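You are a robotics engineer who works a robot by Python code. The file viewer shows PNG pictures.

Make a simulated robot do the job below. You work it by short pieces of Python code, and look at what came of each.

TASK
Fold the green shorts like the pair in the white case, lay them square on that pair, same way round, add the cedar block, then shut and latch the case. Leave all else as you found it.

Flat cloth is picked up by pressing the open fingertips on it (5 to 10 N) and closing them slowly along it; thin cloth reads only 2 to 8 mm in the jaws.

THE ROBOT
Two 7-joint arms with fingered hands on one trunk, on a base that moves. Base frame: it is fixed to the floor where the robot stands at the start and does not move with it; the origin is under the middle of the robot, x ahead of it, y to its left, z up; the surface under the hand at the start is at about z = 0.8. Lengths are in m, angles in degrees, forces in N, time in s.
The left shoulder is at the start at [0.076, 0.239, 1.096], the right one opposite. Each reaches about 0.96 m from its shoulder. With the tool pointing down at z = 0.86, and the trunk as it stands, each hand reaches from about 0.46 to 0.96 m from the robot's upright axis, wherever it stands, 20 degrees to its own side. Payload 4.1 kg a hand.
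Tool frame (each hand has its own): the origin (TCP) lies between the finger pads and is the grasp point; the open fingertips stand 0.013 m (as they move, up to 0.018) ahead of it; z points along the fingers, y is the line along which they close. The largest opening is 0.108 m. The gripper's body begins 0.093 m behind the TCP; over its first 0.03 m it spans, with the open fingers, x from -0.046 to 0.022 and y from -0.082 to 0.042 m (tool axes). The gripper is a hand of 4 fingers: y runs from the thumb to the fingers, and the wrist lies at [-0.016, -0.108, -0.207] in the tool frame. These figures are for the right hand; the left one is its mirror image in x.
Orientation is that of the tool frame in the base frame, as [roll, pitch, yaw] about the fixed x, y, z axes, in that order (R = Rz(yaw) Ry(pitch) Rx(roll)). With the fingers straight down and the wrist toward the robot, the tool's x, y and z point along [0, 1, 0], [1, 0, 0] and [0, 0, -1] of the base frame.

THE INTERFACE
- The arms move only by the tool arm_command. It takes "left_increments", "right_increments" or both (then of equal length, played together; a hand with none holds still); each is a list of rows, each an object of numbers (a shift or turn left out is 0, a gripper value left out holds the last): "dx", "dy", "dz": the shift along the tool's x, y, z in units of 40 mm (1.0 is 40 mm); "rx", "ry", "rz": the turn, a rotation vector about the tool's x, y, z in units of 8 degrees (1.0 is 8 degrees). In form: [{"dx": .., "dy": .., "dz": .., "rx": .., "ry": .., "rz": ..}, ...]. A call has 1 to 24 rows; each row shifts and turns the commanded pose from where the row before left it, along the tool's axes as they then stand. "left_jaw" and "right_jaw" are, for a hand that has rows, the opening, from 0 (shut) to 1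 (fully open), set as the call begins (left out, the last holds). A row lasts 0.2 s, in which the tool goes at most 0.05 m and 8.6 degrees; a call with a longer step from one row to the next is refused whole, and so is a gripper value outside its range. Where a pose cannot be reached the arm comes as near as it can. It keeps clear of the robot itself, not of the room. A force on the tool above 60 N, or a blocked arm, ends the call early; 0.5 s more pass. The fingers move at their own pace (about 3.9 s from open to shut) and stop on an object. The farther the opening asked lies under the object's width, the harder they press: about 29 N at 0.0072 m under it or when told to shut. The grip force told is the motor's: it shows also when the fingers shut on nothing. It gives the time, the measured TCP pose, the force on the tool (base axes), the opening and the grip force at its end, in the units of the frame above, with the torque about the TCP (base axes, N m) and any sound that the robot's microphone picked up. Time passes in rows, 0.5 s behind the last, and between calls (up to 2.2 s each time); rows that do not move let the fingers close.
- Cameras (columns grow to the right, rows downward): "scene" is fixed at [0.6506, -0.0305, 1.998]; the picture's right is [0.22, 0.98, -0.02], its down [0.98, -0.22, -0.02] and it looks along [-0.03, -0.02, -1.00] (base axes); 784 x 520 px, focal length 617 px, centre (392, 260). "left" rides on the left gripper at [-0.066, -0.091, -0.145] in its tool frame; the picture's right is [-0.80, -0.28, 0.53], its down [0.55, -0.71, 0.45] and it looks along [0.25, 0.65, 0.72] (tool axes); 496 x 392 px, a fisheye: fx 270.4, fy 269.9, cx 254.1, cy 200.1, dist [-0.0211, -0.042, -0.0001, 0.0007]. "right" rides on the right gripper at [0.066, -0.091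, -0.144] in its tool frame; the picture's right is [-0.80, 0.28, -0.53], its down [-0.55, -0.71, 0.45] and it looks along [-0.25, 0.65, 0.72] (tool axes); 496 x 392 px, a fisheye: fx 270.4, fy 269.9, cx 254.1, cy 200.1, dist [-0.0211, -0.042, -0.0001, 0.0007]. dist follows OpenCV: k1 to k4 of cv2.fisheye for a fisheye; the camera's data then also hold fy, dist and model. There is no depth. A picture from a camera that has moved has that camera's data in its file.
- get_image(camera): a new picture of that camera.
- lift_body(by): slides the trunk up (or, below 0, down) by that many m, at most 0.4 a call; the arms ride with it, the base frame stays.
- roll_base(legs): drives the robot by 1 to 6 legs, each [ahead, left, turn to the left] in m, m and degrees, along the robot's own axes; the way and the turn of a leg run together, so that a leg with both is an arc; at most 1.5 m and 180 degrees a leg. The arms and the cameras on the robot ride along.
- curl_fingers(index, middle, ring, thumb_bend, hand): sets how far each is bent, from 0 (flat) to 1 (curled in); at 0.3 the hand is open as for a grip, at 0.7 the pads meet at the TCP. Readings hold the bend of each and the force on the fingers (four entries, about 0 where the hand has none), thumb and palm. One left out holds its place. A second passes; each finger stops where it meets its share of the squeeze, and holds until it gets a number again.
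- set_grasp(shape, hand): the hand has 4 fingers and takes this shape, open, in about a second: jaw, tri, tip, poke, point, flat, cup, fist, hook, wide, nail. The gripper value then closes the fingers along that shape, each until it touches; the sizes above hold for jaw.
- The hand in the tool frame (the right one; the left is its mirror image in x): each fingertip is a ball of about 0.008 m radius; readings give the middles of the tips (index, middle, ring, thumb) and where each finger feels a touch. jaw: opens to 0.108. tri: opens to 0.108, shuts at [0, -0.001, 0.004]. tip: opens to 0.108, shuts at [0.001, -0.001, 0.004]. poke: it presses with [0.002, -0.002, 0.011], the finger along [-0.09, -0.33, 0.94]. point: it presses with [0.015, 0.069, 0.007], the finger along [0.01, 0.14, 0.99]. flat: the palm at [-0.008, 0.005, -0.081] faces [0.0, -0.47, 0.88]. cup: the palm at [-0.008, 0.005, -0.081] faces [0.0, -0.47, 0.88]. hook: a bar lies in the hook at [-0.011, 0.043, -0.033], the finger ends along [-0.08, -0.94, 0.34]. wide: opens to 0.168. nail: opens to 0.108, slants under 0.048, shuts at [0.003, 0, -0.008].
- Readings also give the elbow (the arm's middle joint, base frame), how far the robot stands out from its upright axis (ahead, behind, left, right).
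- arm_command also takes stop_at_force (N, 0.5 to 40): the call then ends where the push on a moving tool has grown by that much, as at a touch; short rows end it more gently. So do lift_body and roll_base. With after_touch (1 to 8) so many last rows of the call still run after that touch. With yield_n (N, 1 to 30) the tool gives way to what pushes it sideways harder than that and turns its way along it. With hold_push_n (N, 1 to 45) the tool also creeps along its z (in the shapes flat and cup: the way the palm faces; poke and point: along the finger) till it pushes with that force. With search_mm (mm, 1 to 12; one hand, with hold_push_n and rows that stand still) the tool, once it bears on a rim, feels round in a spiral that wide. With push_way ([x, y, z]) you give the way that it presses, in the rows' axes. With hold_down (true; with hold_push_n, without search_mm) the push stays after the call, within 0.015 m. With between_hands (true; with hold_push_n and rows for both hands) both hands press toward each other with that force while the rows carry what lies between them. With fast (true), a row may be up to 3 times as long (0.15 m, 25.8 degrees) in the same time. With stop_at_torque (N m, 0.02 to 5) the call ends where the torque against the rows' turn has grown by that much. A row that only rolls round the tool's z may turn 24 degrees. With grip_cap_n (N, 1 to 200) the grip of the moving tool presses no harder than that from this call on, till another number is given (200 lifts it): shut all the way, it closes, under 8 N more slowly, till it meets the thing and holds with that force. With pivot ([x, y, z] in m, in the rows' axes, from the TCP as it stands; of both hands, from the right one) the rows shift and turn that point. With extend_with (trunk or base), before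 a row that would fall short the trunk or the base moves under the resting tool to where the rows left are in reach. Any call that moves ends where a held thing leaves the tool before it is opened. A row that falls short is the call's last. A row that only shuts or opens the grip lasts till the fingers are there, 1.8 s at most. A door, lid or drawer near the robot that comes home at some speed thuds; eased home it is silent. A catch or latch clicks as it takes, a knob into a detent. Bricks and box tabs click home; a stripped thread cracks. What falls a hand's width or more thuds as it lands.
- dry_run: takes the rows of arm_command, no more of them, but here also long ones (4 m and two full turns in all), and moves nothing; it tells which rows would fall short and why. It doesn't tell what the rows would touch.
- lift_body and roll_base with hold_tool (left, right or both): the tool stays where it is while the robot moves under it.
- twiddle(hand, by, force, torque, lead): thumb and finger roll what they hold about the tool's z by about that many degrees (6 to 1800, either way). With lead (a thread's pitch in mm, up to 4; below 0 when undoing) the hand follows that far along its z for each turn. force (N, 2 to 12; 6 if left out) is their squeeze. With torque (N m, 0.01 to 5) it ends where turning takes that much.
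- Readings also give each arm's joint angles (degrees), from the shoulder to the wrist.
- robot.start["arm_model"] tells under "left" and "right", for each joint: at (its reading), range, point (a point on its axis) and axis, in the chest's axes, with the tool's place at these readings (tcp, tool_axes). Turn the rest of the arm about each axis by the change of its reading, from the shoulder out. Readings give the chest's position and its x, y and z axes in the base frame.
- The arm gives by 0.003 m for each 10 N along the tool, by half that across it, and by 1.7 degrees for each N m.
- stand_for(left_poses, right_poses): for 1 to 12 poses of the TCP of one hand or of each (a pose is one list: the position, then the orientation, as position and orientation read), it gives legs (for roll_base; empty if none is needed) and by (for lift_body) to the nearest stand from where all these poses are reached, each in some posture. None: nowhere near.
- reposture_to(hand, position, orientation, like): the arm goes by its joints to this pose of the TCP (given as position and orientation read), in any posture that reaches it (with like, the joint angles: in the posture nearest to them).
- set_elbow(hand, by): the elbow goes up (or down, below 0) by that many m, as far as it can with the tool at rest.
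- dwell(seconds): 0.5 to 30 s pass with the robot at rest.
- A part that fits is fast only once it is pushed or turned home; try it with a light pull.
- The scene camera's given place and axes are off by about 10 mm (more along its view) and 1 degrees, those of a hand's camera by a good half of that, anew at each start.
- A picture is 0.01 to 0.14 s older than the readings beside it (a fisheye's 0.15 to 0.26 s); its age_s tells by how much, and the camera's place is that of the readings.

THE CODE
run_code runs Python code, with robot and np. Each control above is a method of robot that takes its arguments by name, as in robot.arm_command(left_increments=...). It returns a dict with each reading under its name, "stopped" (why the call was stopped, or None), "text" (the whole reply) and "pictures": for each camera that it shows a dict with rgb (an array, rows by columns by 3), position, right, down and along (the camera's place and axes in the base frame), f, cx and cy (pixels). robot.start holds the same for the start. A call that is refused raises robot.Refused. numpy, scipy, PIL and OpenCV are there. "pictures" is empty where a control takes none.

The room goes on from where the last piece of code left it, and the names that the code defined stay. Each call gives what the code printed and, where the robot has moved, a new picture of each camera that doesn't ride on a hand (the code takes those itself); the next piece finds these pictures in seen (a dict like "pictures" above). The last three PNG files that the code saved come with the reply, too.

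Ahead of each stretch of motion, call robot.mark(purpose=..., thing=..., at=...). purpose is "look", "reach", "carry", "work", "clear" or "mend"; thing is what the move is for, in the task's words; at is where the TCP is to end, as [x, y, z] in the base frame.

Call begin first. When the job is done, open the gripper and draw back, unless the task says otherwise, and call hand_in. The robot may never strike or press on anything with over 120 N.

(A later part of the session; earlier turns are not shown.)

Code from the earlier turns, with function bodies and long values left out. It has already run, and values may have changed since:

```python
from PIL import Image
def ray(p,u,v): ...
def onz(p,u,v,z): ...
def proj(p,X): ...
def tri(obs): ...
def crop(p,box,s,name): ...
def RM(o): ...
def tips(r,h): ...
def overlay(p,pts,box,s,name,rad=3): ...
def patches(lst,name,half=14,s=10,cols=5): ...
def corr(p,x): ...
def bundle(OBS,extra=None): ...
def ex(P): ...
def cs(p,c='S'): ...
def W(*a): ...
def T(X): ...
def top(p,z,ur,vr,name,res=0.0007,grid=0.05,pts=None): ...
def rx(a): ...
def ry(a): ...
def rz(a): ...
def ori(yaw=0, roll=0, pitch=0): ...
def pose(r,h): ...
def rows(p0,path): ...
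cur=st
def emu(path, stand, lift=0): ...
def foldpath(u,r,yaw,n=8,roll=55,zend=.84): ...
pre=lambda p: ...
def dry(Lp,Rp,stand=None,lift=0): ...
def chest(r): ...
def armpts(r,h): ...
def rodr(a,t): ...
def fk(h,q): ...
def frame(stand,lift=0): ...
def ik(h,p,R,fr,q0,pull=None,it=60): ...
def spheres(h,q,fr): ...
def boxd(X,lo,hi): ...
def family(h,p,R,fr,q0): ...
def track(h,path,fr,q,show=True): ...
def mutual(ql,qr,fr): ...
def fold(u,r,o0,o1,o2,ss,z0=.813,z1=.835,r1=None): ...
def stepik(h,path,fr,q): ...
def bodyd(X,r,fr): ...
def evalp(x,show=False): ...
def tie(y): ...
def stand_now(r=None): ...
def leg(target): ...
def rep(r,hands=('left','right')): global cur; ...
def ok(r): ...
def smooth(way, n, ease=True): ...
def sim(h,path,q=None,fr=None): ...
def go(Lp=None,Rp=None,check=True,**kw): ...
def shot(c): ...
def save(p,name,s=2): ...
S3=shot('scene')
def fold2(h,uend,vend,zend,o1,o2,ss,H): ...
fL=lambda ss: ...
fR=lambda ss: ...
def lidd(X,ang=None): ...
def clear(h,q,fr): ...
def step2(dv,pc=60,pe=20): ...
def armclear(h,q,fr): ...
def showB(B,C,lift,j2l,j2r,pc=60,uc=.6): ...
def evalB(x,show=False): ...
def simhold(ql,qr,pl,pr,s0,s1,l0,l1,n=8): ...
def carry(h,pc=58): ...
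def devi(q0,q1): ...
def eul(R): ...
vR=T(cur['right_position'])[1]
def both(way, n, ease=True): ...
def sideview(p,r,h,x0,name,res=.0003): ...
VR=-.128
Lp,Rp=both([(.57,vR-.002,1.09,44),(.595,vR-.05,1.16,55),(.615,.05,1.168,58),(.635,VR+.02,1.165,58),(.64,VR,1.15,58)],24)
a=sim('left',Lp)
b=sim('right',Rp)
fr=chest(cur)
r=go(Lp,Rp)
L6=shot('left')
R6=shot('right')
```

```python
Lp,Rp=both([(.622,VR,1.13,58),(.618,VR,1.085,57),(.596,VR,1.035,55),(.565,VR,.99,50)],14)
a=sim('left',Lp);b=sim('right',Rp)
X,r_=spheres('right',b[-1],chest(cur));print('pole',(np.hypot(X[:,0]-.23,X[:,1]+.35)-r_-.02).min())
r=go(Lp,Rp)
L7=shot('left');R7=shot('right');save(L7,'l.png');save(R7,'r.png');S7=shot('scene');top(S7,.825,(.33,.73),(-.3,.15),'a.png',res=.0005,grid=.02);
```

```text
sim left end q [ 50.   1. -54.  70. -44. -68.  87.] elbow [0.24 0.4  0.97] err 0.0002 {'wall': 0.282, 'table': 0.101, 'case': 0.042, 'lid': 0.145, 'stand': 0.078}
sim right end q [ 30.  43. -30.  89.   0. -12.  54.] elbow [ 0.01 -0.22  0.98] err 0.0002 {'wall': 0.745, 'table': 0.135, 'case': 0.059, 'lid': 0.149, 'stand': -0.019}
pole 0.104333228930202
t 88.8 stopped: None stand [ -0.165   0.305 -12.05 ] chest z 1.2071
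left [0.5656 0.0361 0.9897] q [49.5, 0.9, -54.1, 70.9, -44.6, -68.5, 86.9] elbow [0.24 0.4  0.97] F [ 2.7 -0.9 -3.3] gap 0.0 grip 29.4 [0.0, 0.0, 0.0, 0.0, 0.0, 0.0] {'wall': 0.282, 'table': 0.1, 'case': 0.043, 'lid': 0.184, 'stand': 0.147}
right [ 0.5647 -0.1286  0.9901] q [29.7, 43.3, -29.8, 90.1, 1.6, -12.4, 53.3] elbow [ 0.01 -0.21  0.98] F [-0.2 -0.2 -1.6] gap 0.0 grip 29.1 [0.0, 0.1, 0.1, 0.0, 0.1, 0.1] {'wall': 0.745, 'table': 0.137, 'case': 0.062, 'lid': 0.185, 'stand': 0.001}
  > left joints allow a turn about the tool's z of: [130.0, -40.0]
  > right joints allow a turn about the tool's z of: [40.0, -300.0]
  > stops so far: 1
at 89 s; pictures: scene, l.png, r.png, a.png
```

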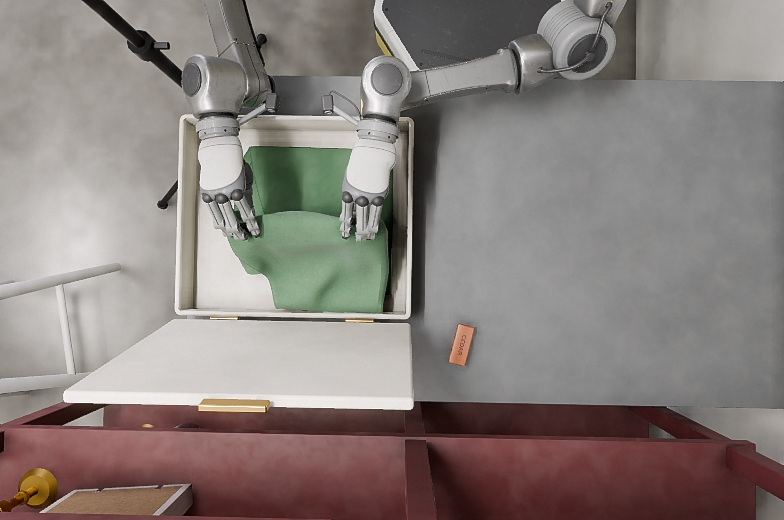

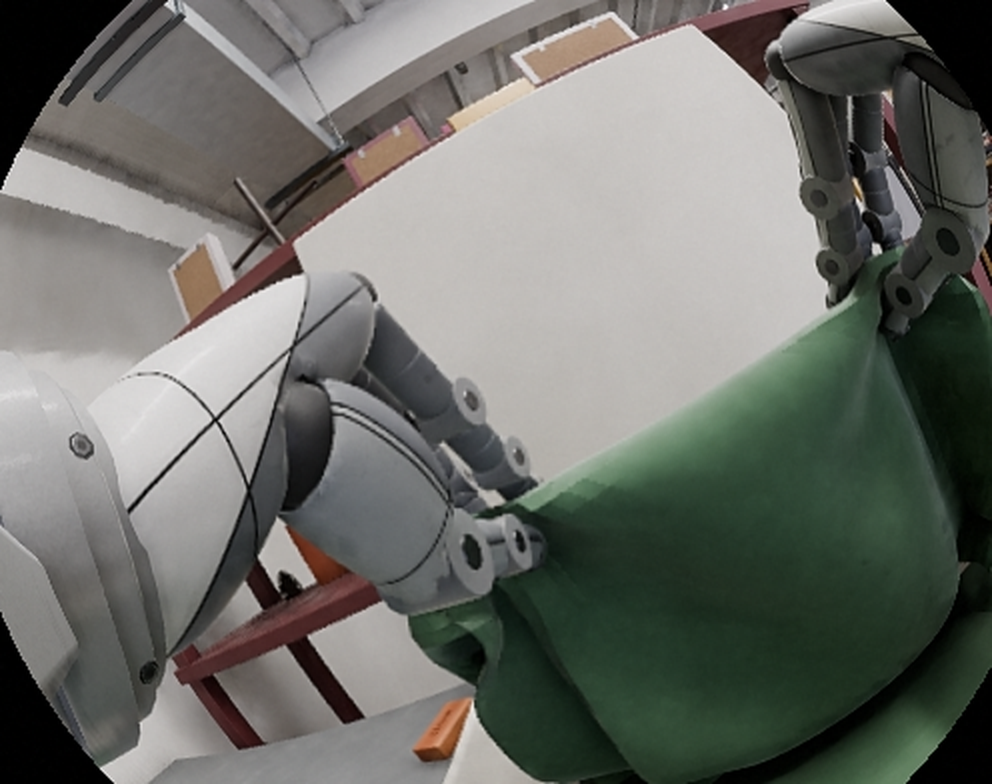

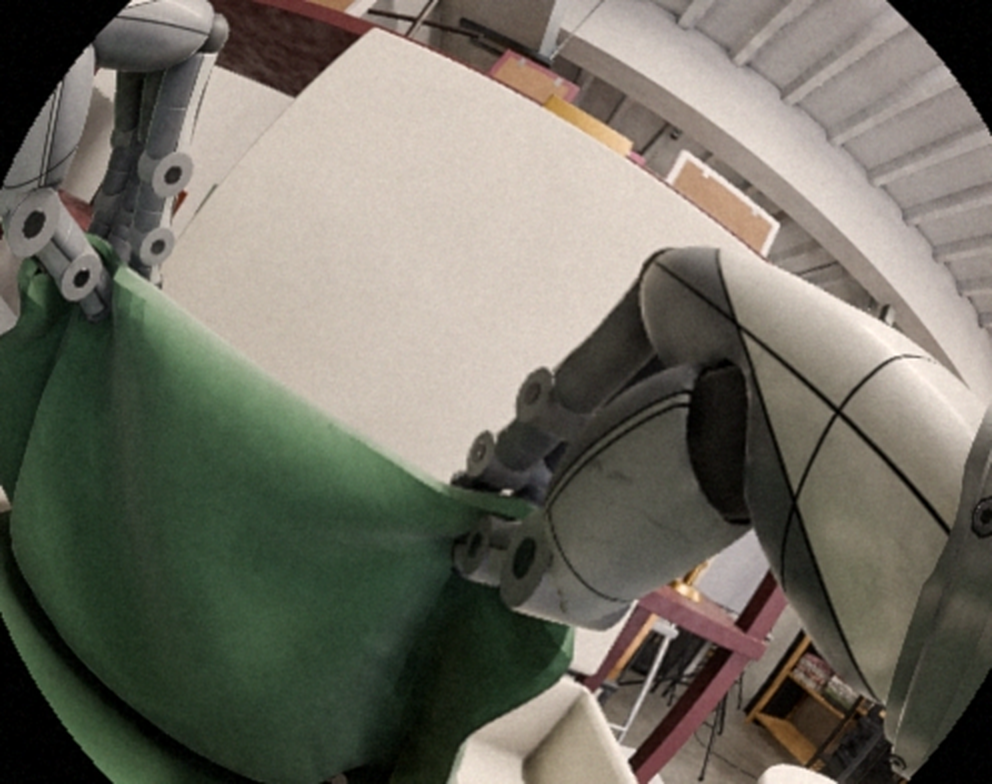

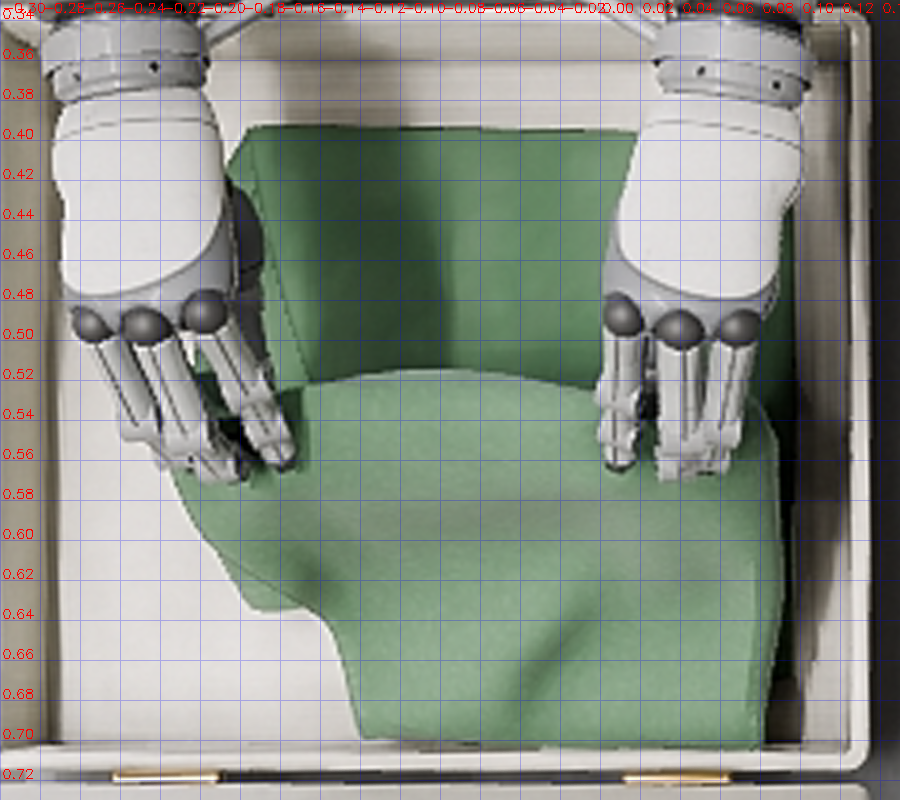

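```python
crop(S7,(200,190,420,330),7,'a.png')
im=L7['rgb'].astype(float);im=np.clip((im/255)**.55*300,0,255).astype(np.uint8)
im2=R7['rgb'].astype(float);im2=np.clip((im2/255)**.55*300,0,255).astype(np.uint8)
Image.fromarray(im[200:392,190:496]).resize((306*4,192*4),Image.LANCZOS).save('l.png');Image.fromarray(im2[170:392,0:320]).resize((320*4,222*4),Image.LANCZOS).save('r.png')
```

```text
at 89 s; pictures: a.png, l.png, r.png
```

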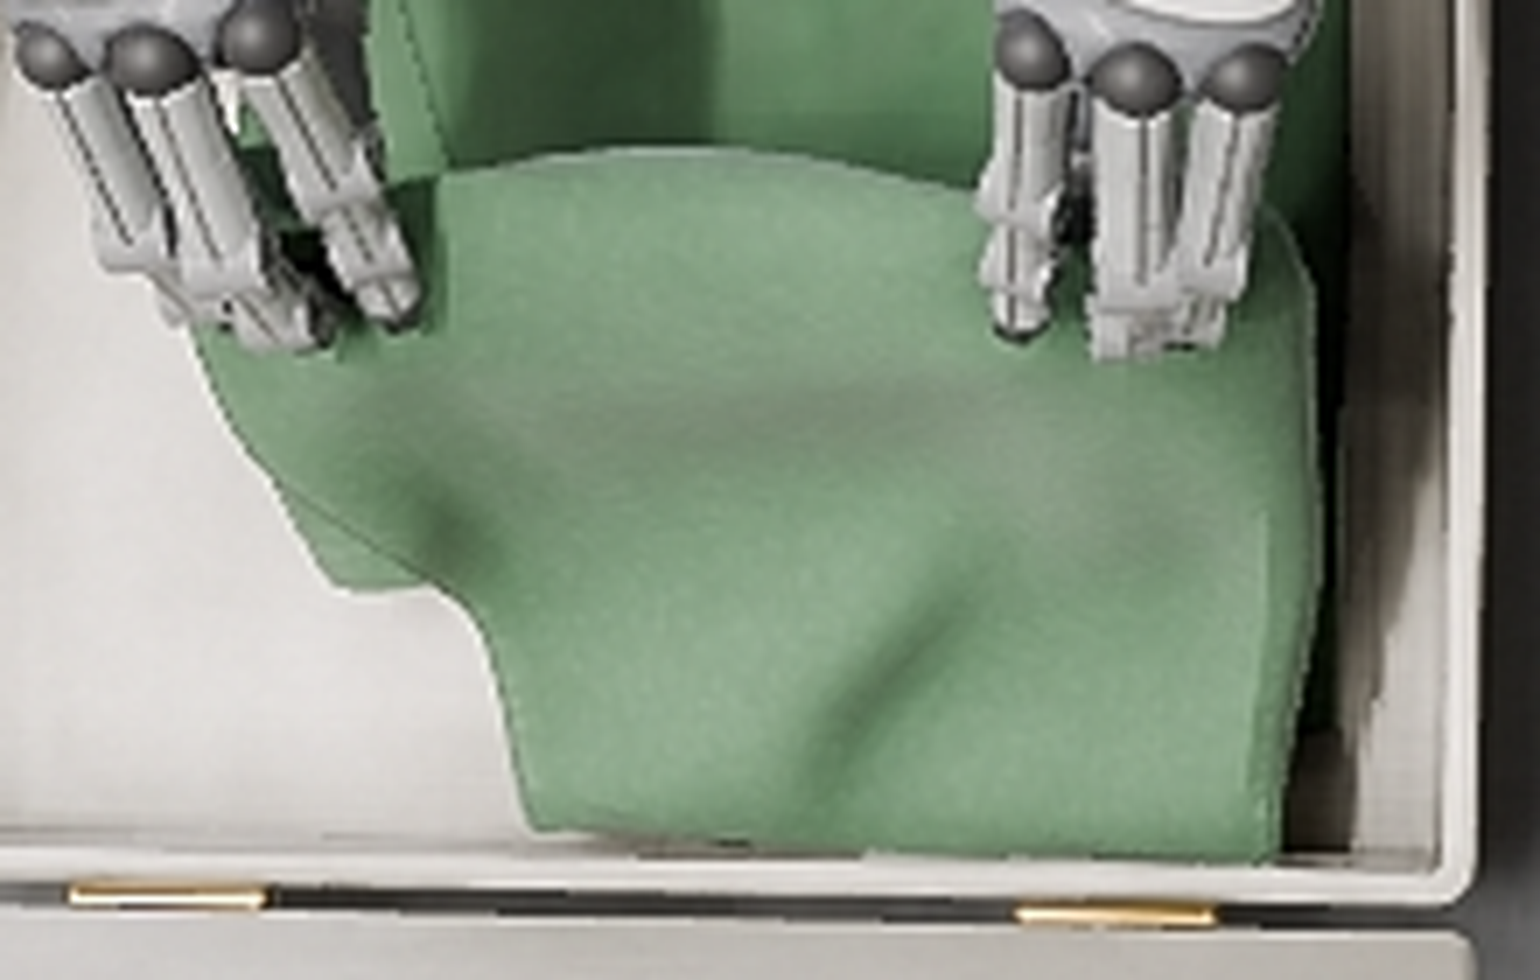

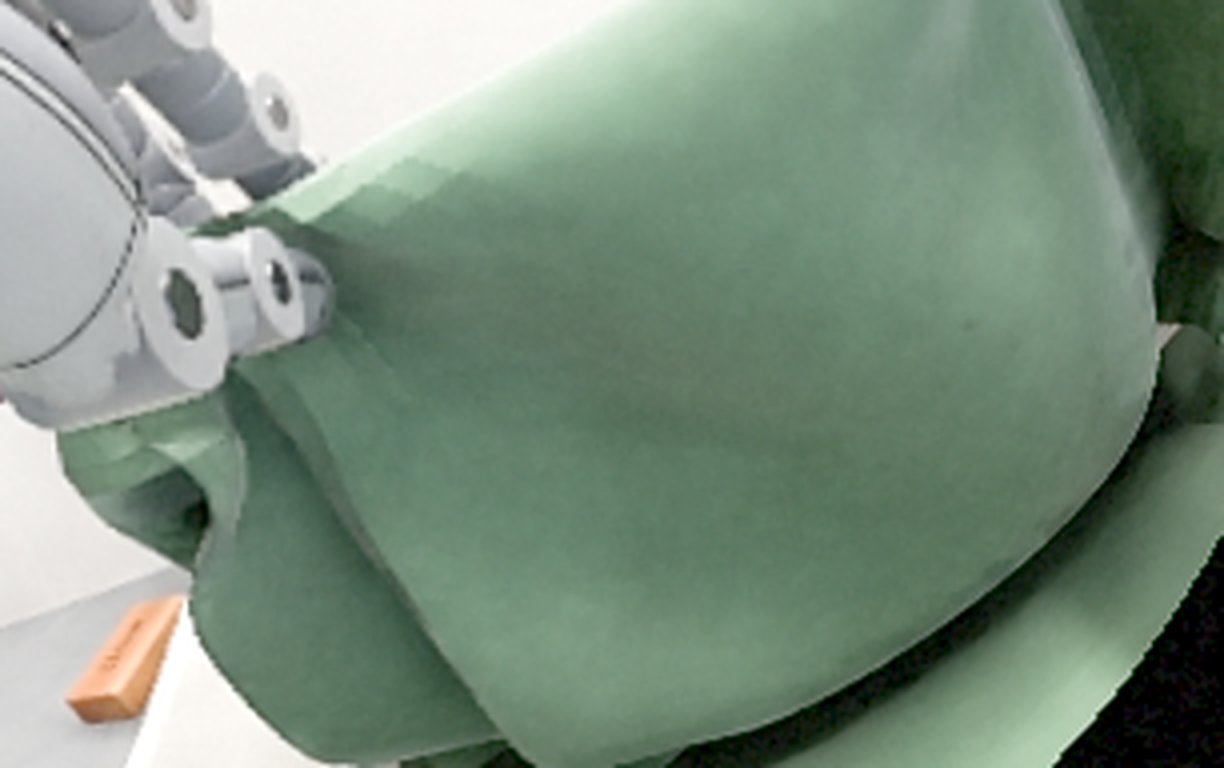

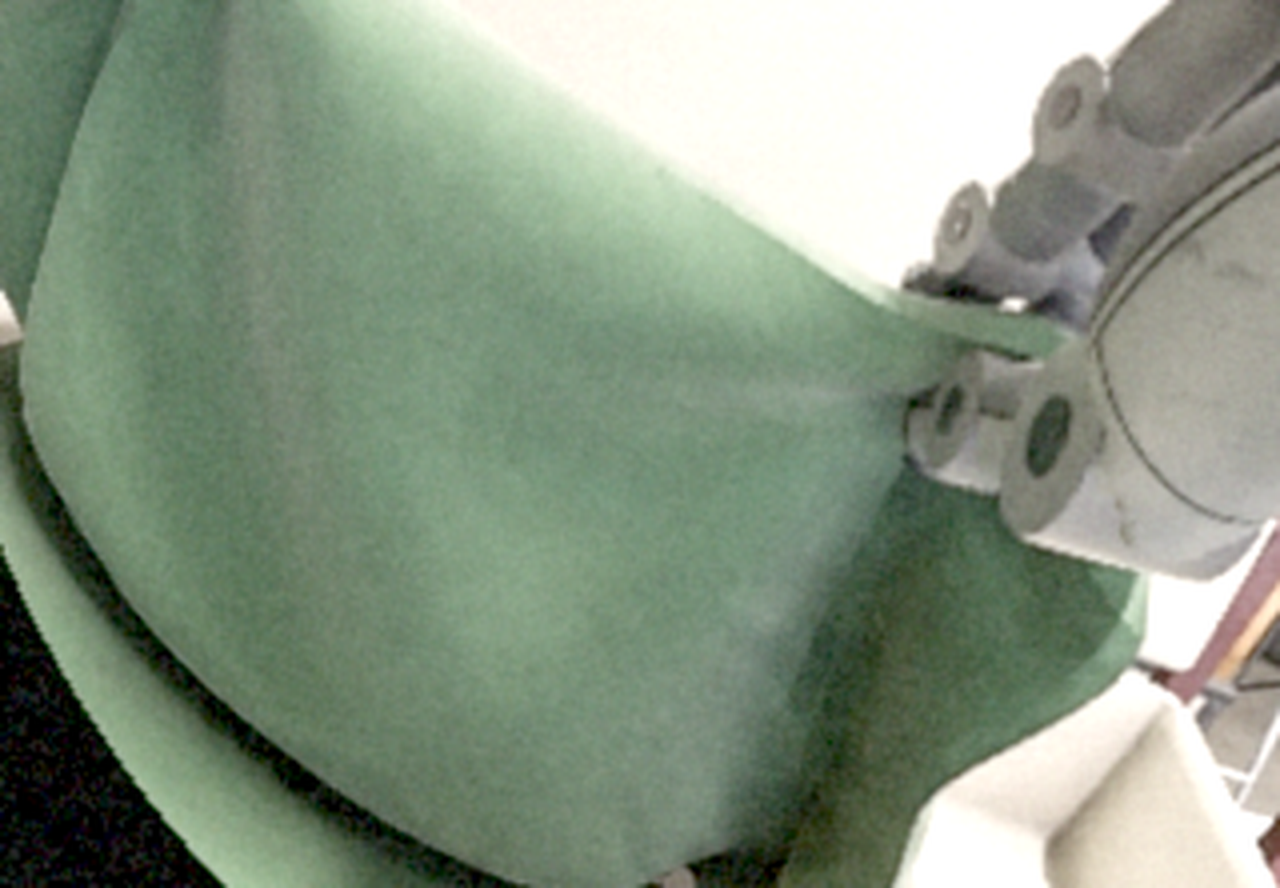

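```python
VR=-.121
Lp,Rp=both([(.525,-.125,.955,43),(.48,VR,.915,33),(.445,VR,.882,24)],14)
a=sim('left',Lp);b=sim('right',Rp);print(min(mutual(x_,y_,chest(cur)) for x_,y_ in zip(a,b)))
X,r_=spheres('right',b[-1],chest(cur));print('pole',(np.hypot(X[:,0]-.23,X[:,1]+.35)-r_-.02).min())
r=go(Lp,Rp)
MODEL=[(.392,-.178),(.393,-.1),(.395,0),(.401,.096),(.53,.096),(.668,.096),(.669,0),(.662,-.096),(.625,-.098),(.592,-.116),(.592,-.194),(.578,-.211),(.425,-.194)]
L7=shot('left');R7=shot('right');save(L7,'l.png');save(R7,'r.png');S7=shot('scene');top(S7,.828,(.33,.73),(-.3,.15),'a.png',res=.0004,grid=.02,pts=MODEL);
```

```text
sim left end q [ 37.  -4. -53.  84. -29. -81.  71.] elbow [0.17 0.39 0.91] err 0.0002 {'wall': 0.28, 'table': 0.077, 'case': 0.023, 'lid': 0.184, 'stand': 0.149}
sim right end q [ 28.  62. -48. 107.  17. -29.  56.] elbow [-0.05 -0.29  1.05] err 0.0002 {'wall': 0.745, 'table': 0.111, 'case': 0.023, 'lid': 0.184, 'stand': -0.014}
0.041
pole 0.1062542751017551
t 93.0 stopped: None stand [ -0.165   0.305 -12.05 ] chest z 1.2074
left [0.4465 0.0437 0.883 ] q [42.0, -0.3, -59.6, 86.2, -22.7, -85.7, 77.2] elbow [0.2  0.41 0.93] F [ 1.7  0.6 -2.5] gap 0.0 grip 28.9 [0.1, 0.1, 0.1, 0.0, 0.0, 0.0] {'wall': 0.281, 'table': 0.079, 'case': 0.027, 'lid': 0.257, 'stand': 0.158}
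right [ 0.4448 -0.1206  0.8804] q [28.1, 62.6, -49.0, 107.2, 15.0, -27.5, 59.0] elbow [-0.06 -0.29  1.06] F [ 1.2  1.8 -0.4] gap 0.0 grip 28.6 [0.1, 0.0, 0.1, 0.1, 0.1, 0.1] {'wall': 0.746, 'table': 0.111, 'case': 0.023, 'lid': 0.258, 'stand': -0.015}
  > left joints allow a turn about the tool's z of: [270.0, -30.0]
  > right joints allow a turn about the tool's z of: [50.0, -310.0]
  > stops so far: 1
at 93 s; pictures: scene, l.png, r.png, a.png
```

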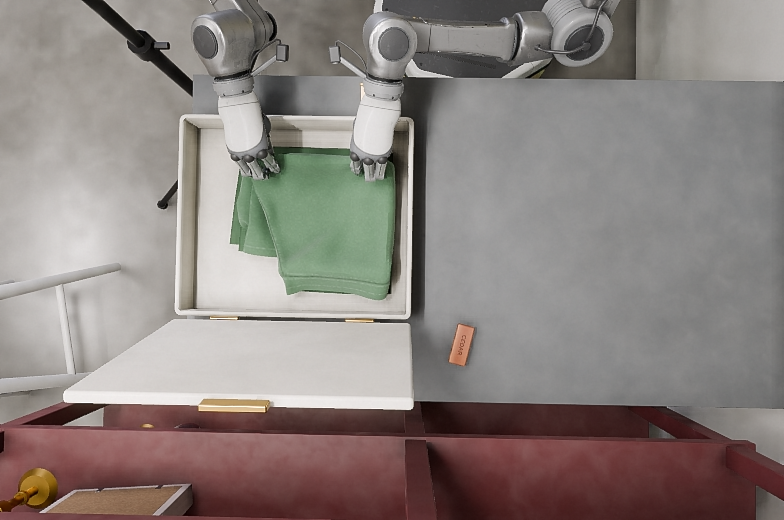

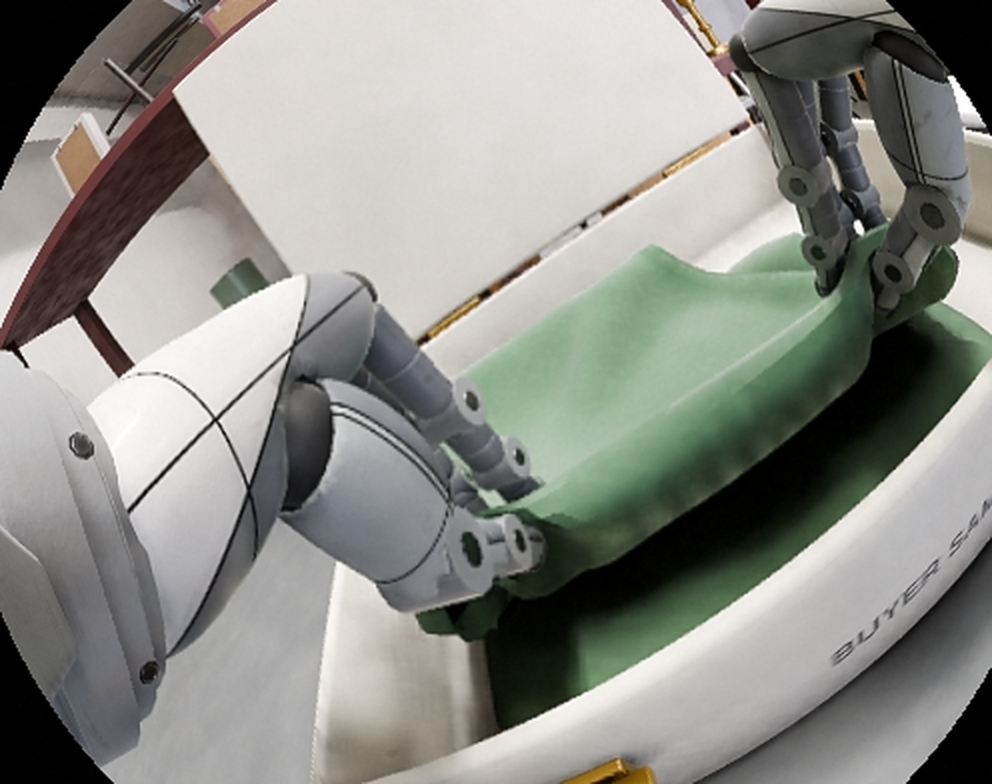

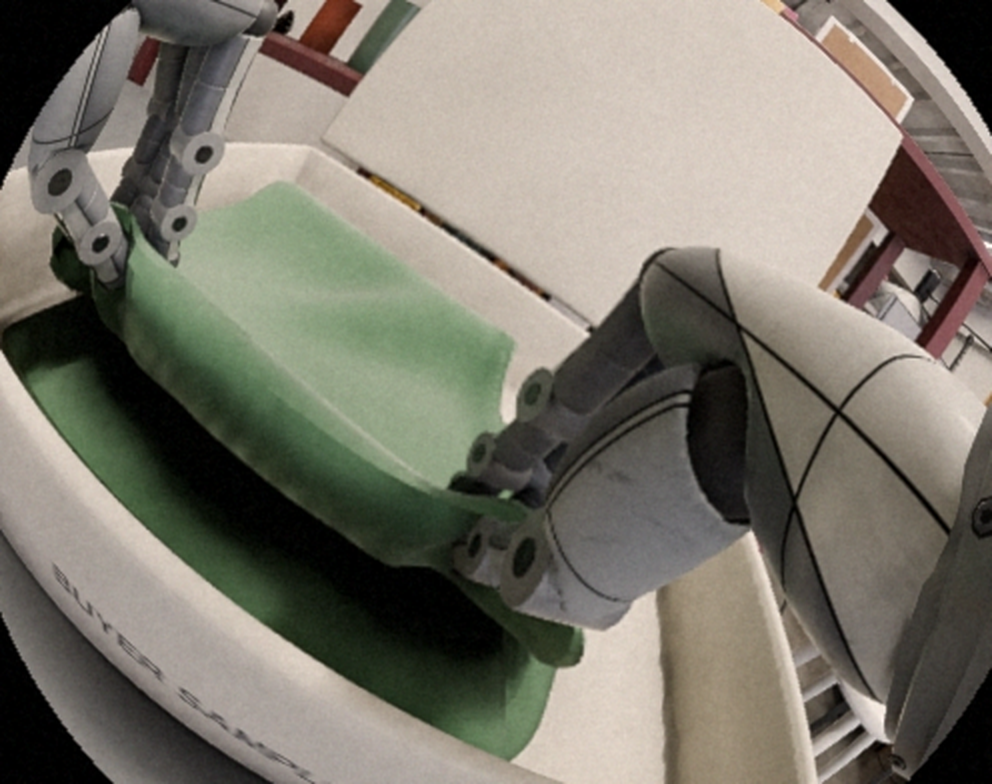

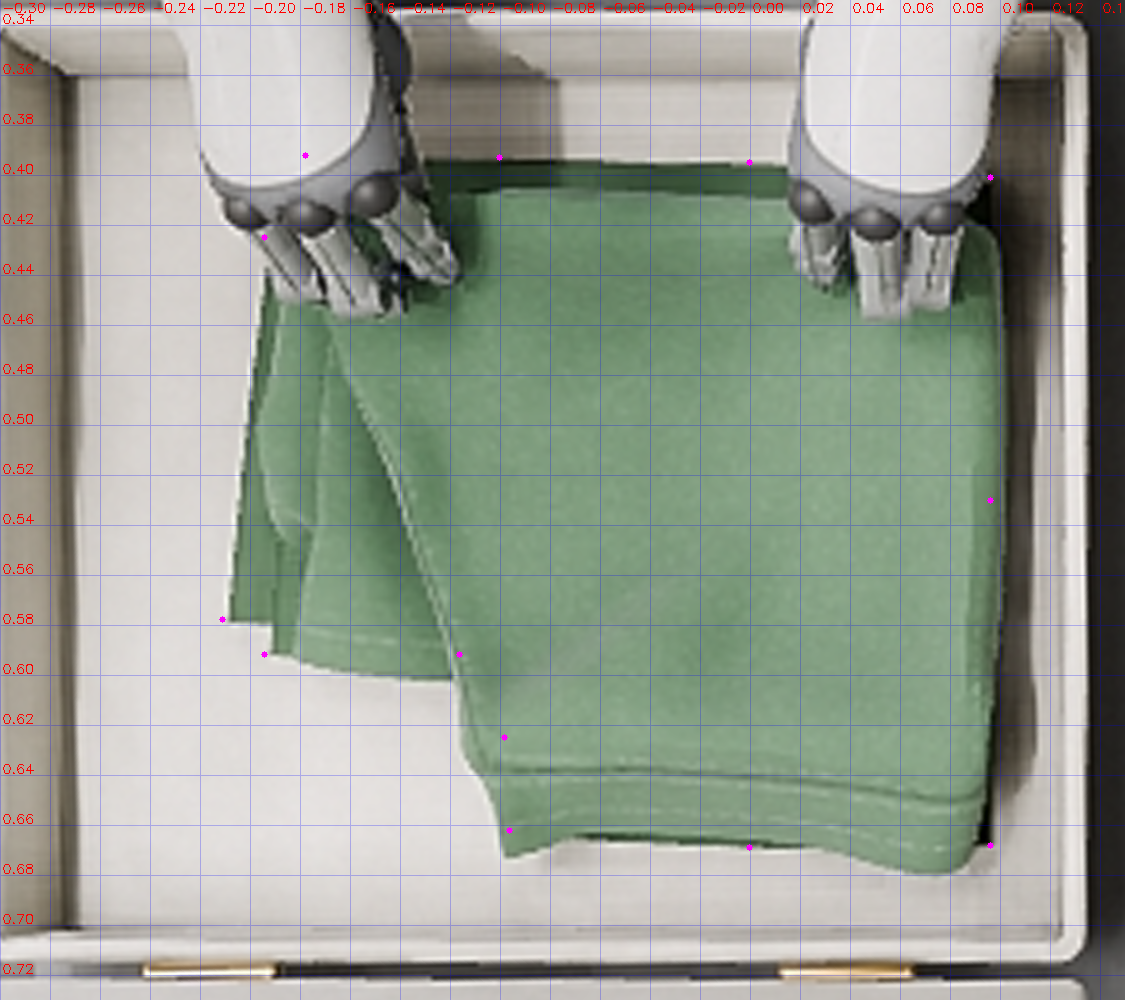

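```python
crop(S7,(220,160,330,305),10,'a.png');crop(L7,(290,100,496,200),7,'l.png');crop(S7,(270,250,410,310),10,'b.png')
```

```text
at 93 s; pictures: a.png, l.png, b.png
```

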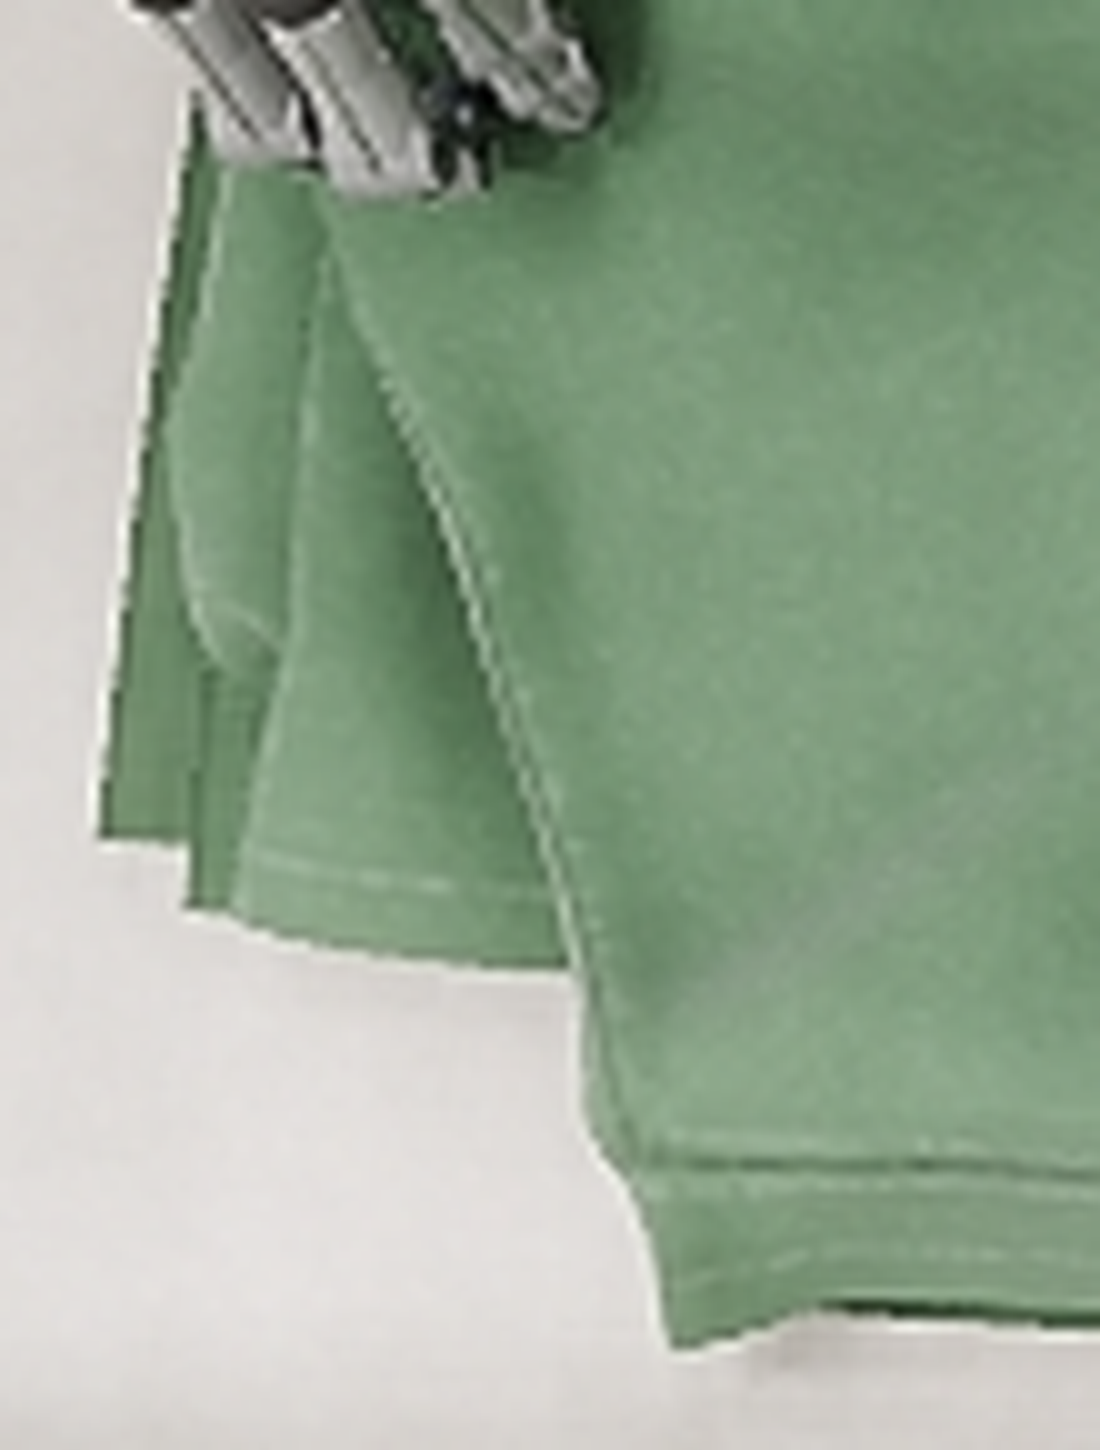

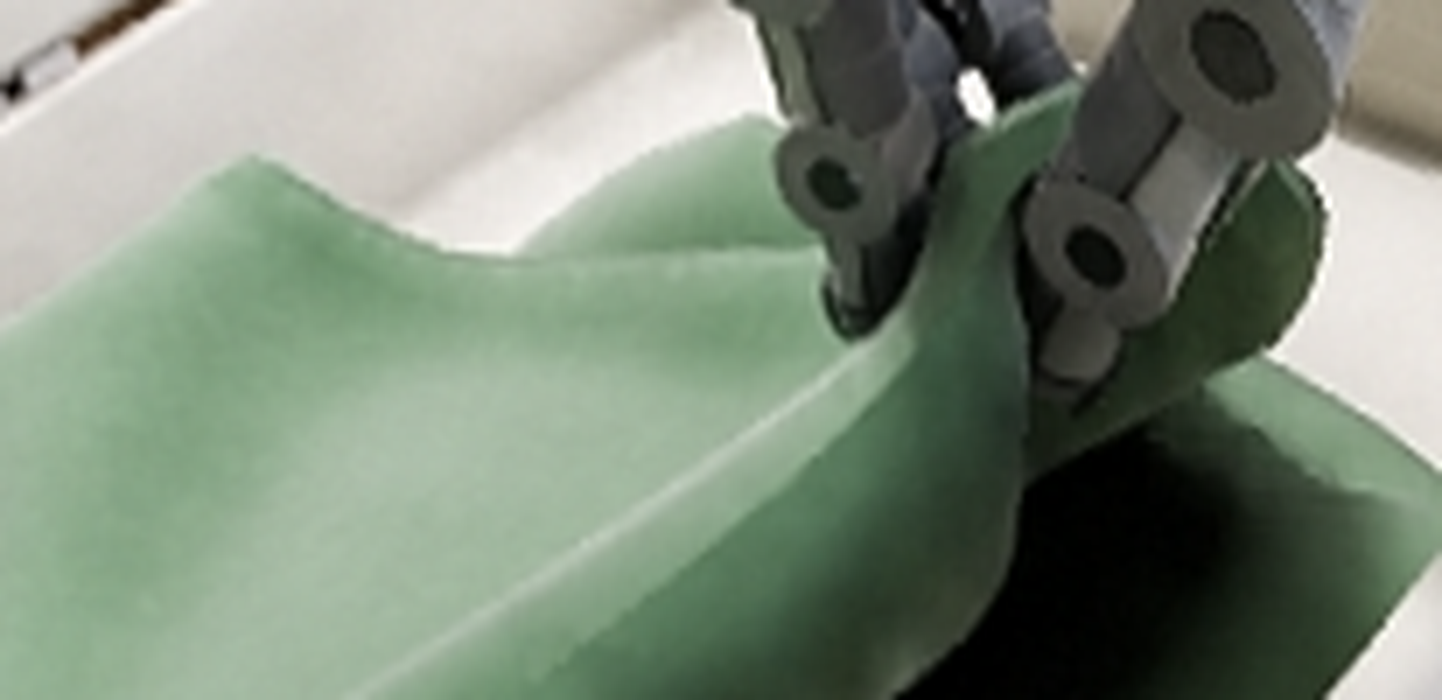

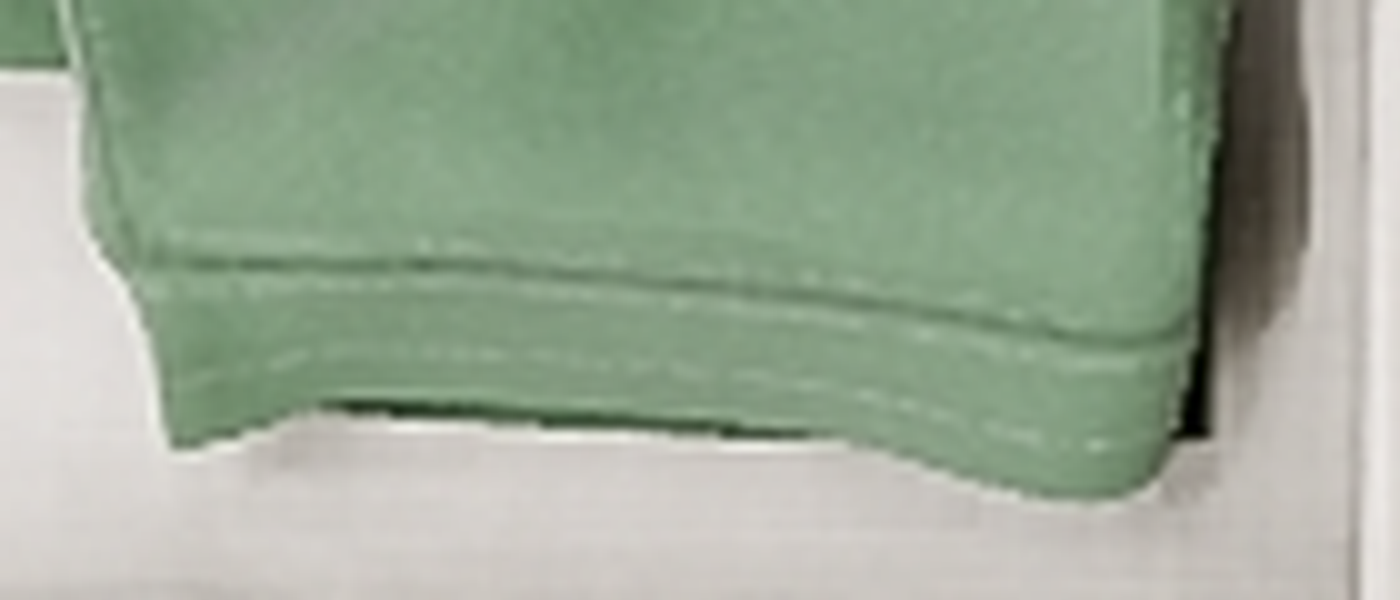

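```python
for n,o in [('waist R corner',[(S7,287,294.3),(L7,326,122.2),(R7,257,171.5)]),('B hem corner',[(S7,242.7,250.5),(L7,396.6,116.3)]),('waist L corner',[(S7,380,299.3),(R7,141,90.5)]),('model foldR',[(S3,250,146.3),(R7,253,380)])]:
    X,e=tri(o);print(n,T(X),np.round(e,4))
# waist edge: intersect scene rays with the silhouette seen from the right camera
pts=[]
for px in [(300,291),(320,290.3),(340,292),(355,293.6),(370,298)]:
    for z in np.arange(.82,.881,.01): pts.append(onz(S7,*px,z))
overlay(R7,np.array(pts),(90,60,290,230),7,'r.png',2);overlay(L7,np.array(pts),(200,90,400,230),7,'l.png',2);
```

```text
waist R corner [ 0.6697 -0.1039  0.8541] [0.0114 0.0098 0.0017]
B hem corner [ 0.5904 -0.1849  0.8327] [0.0035 0.0035]
waist L corner [0.6684 0.0952 0.8606] [0.0193 0.0193]
model foldR [ 0.3931 -0.1752  0.8227] [0.0003 0.0003]
at 93 s; pictures: r.png, l.png
```

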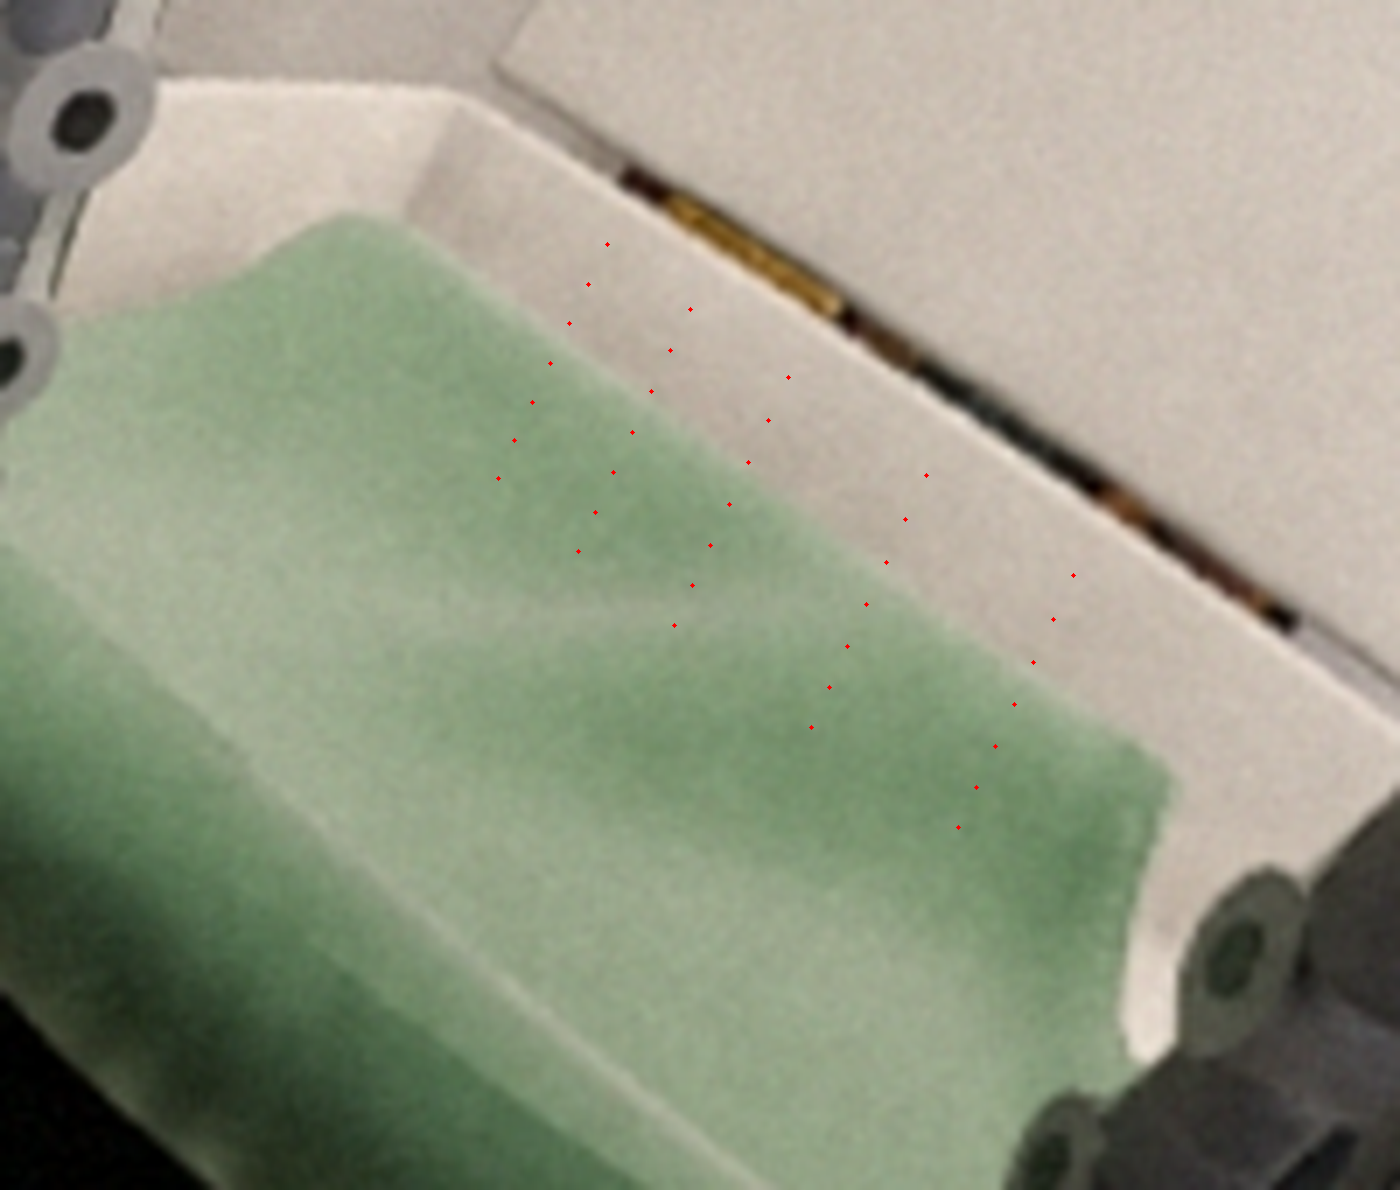

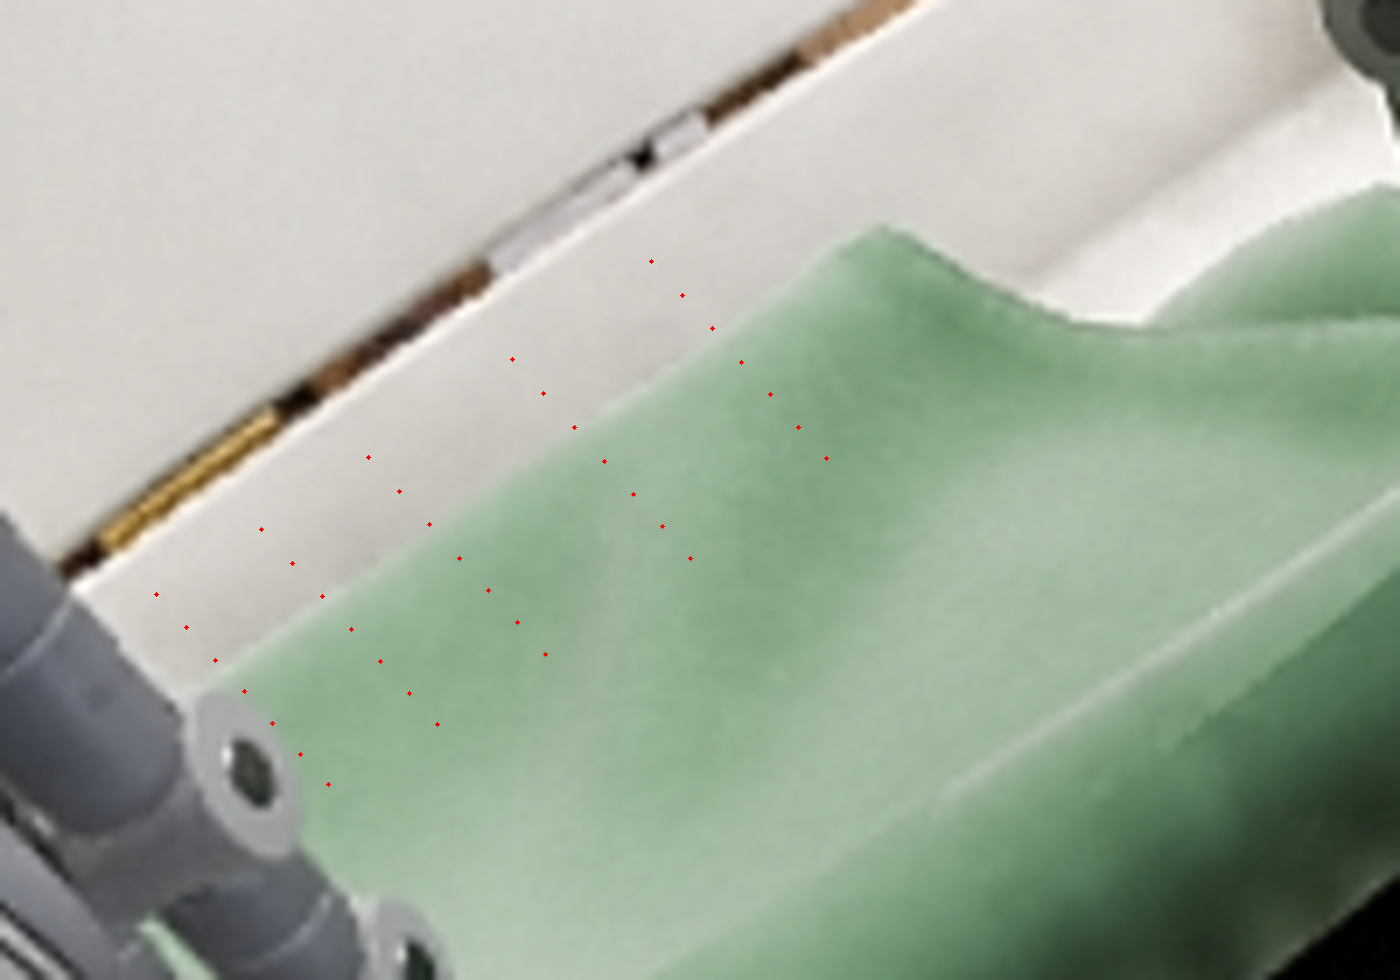

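```python
Lp,Rp=both([(.428,-.121,.882,25)],5)
r=go(Lp,Rp)
L7=shot('left');R7=shot('right');save(L7,'l.png');save(R7,'r.png');S7=shot('scene');top(S7,.828,(.33,.73),(-.3,.15),'a.png',res=.0004,grid=.02,pts=MODEL);
```

```text
t 94.5 stopped: None stand [ -0.165   0.305 -12.05 ] chest z 1.2074
left [0.4295 0.0433 0.8817] q [40.4, -0.5, -61.0, 88.1, -24.9, -86.5, 77.7] elbow [0.19 0.41 0.92] F [ 1.4  1.  -1.5] gap 0.0 grip 29.5 [0.1, 0.0, 0.1, 0.0, 0.0, 0.0] {'wall': 0.281, 'table': 0.077, 'case': 0.025, 'lid': 0.275, 'stand': 0.162}
right [ 0.4286 -0.1212  0.8822] q [25.0, 63.6, -47.0, 109.7, 13.1, -27.6, 59.9] elbow [-0.07 -0.29  1.05] F [ 1.3  0.7 -0.7] gap 0.0 grip 28.8 [0.1, 0.0, 0.0, 0.0, 0.1, 0.0] {'wall': 0.746, 'table': 0.112, 'case': 0.024, 'lid': 0.275, 'stand': -0.012}
  > left joints allow a turn about the tool's z of: [280.0, -30.0]
  > right joints allow a turn about the tool's z of: [50.0, -310.0]
  > stops so far: 1
at 94 s; pictures: scene, l.png, r.png, a.png
```

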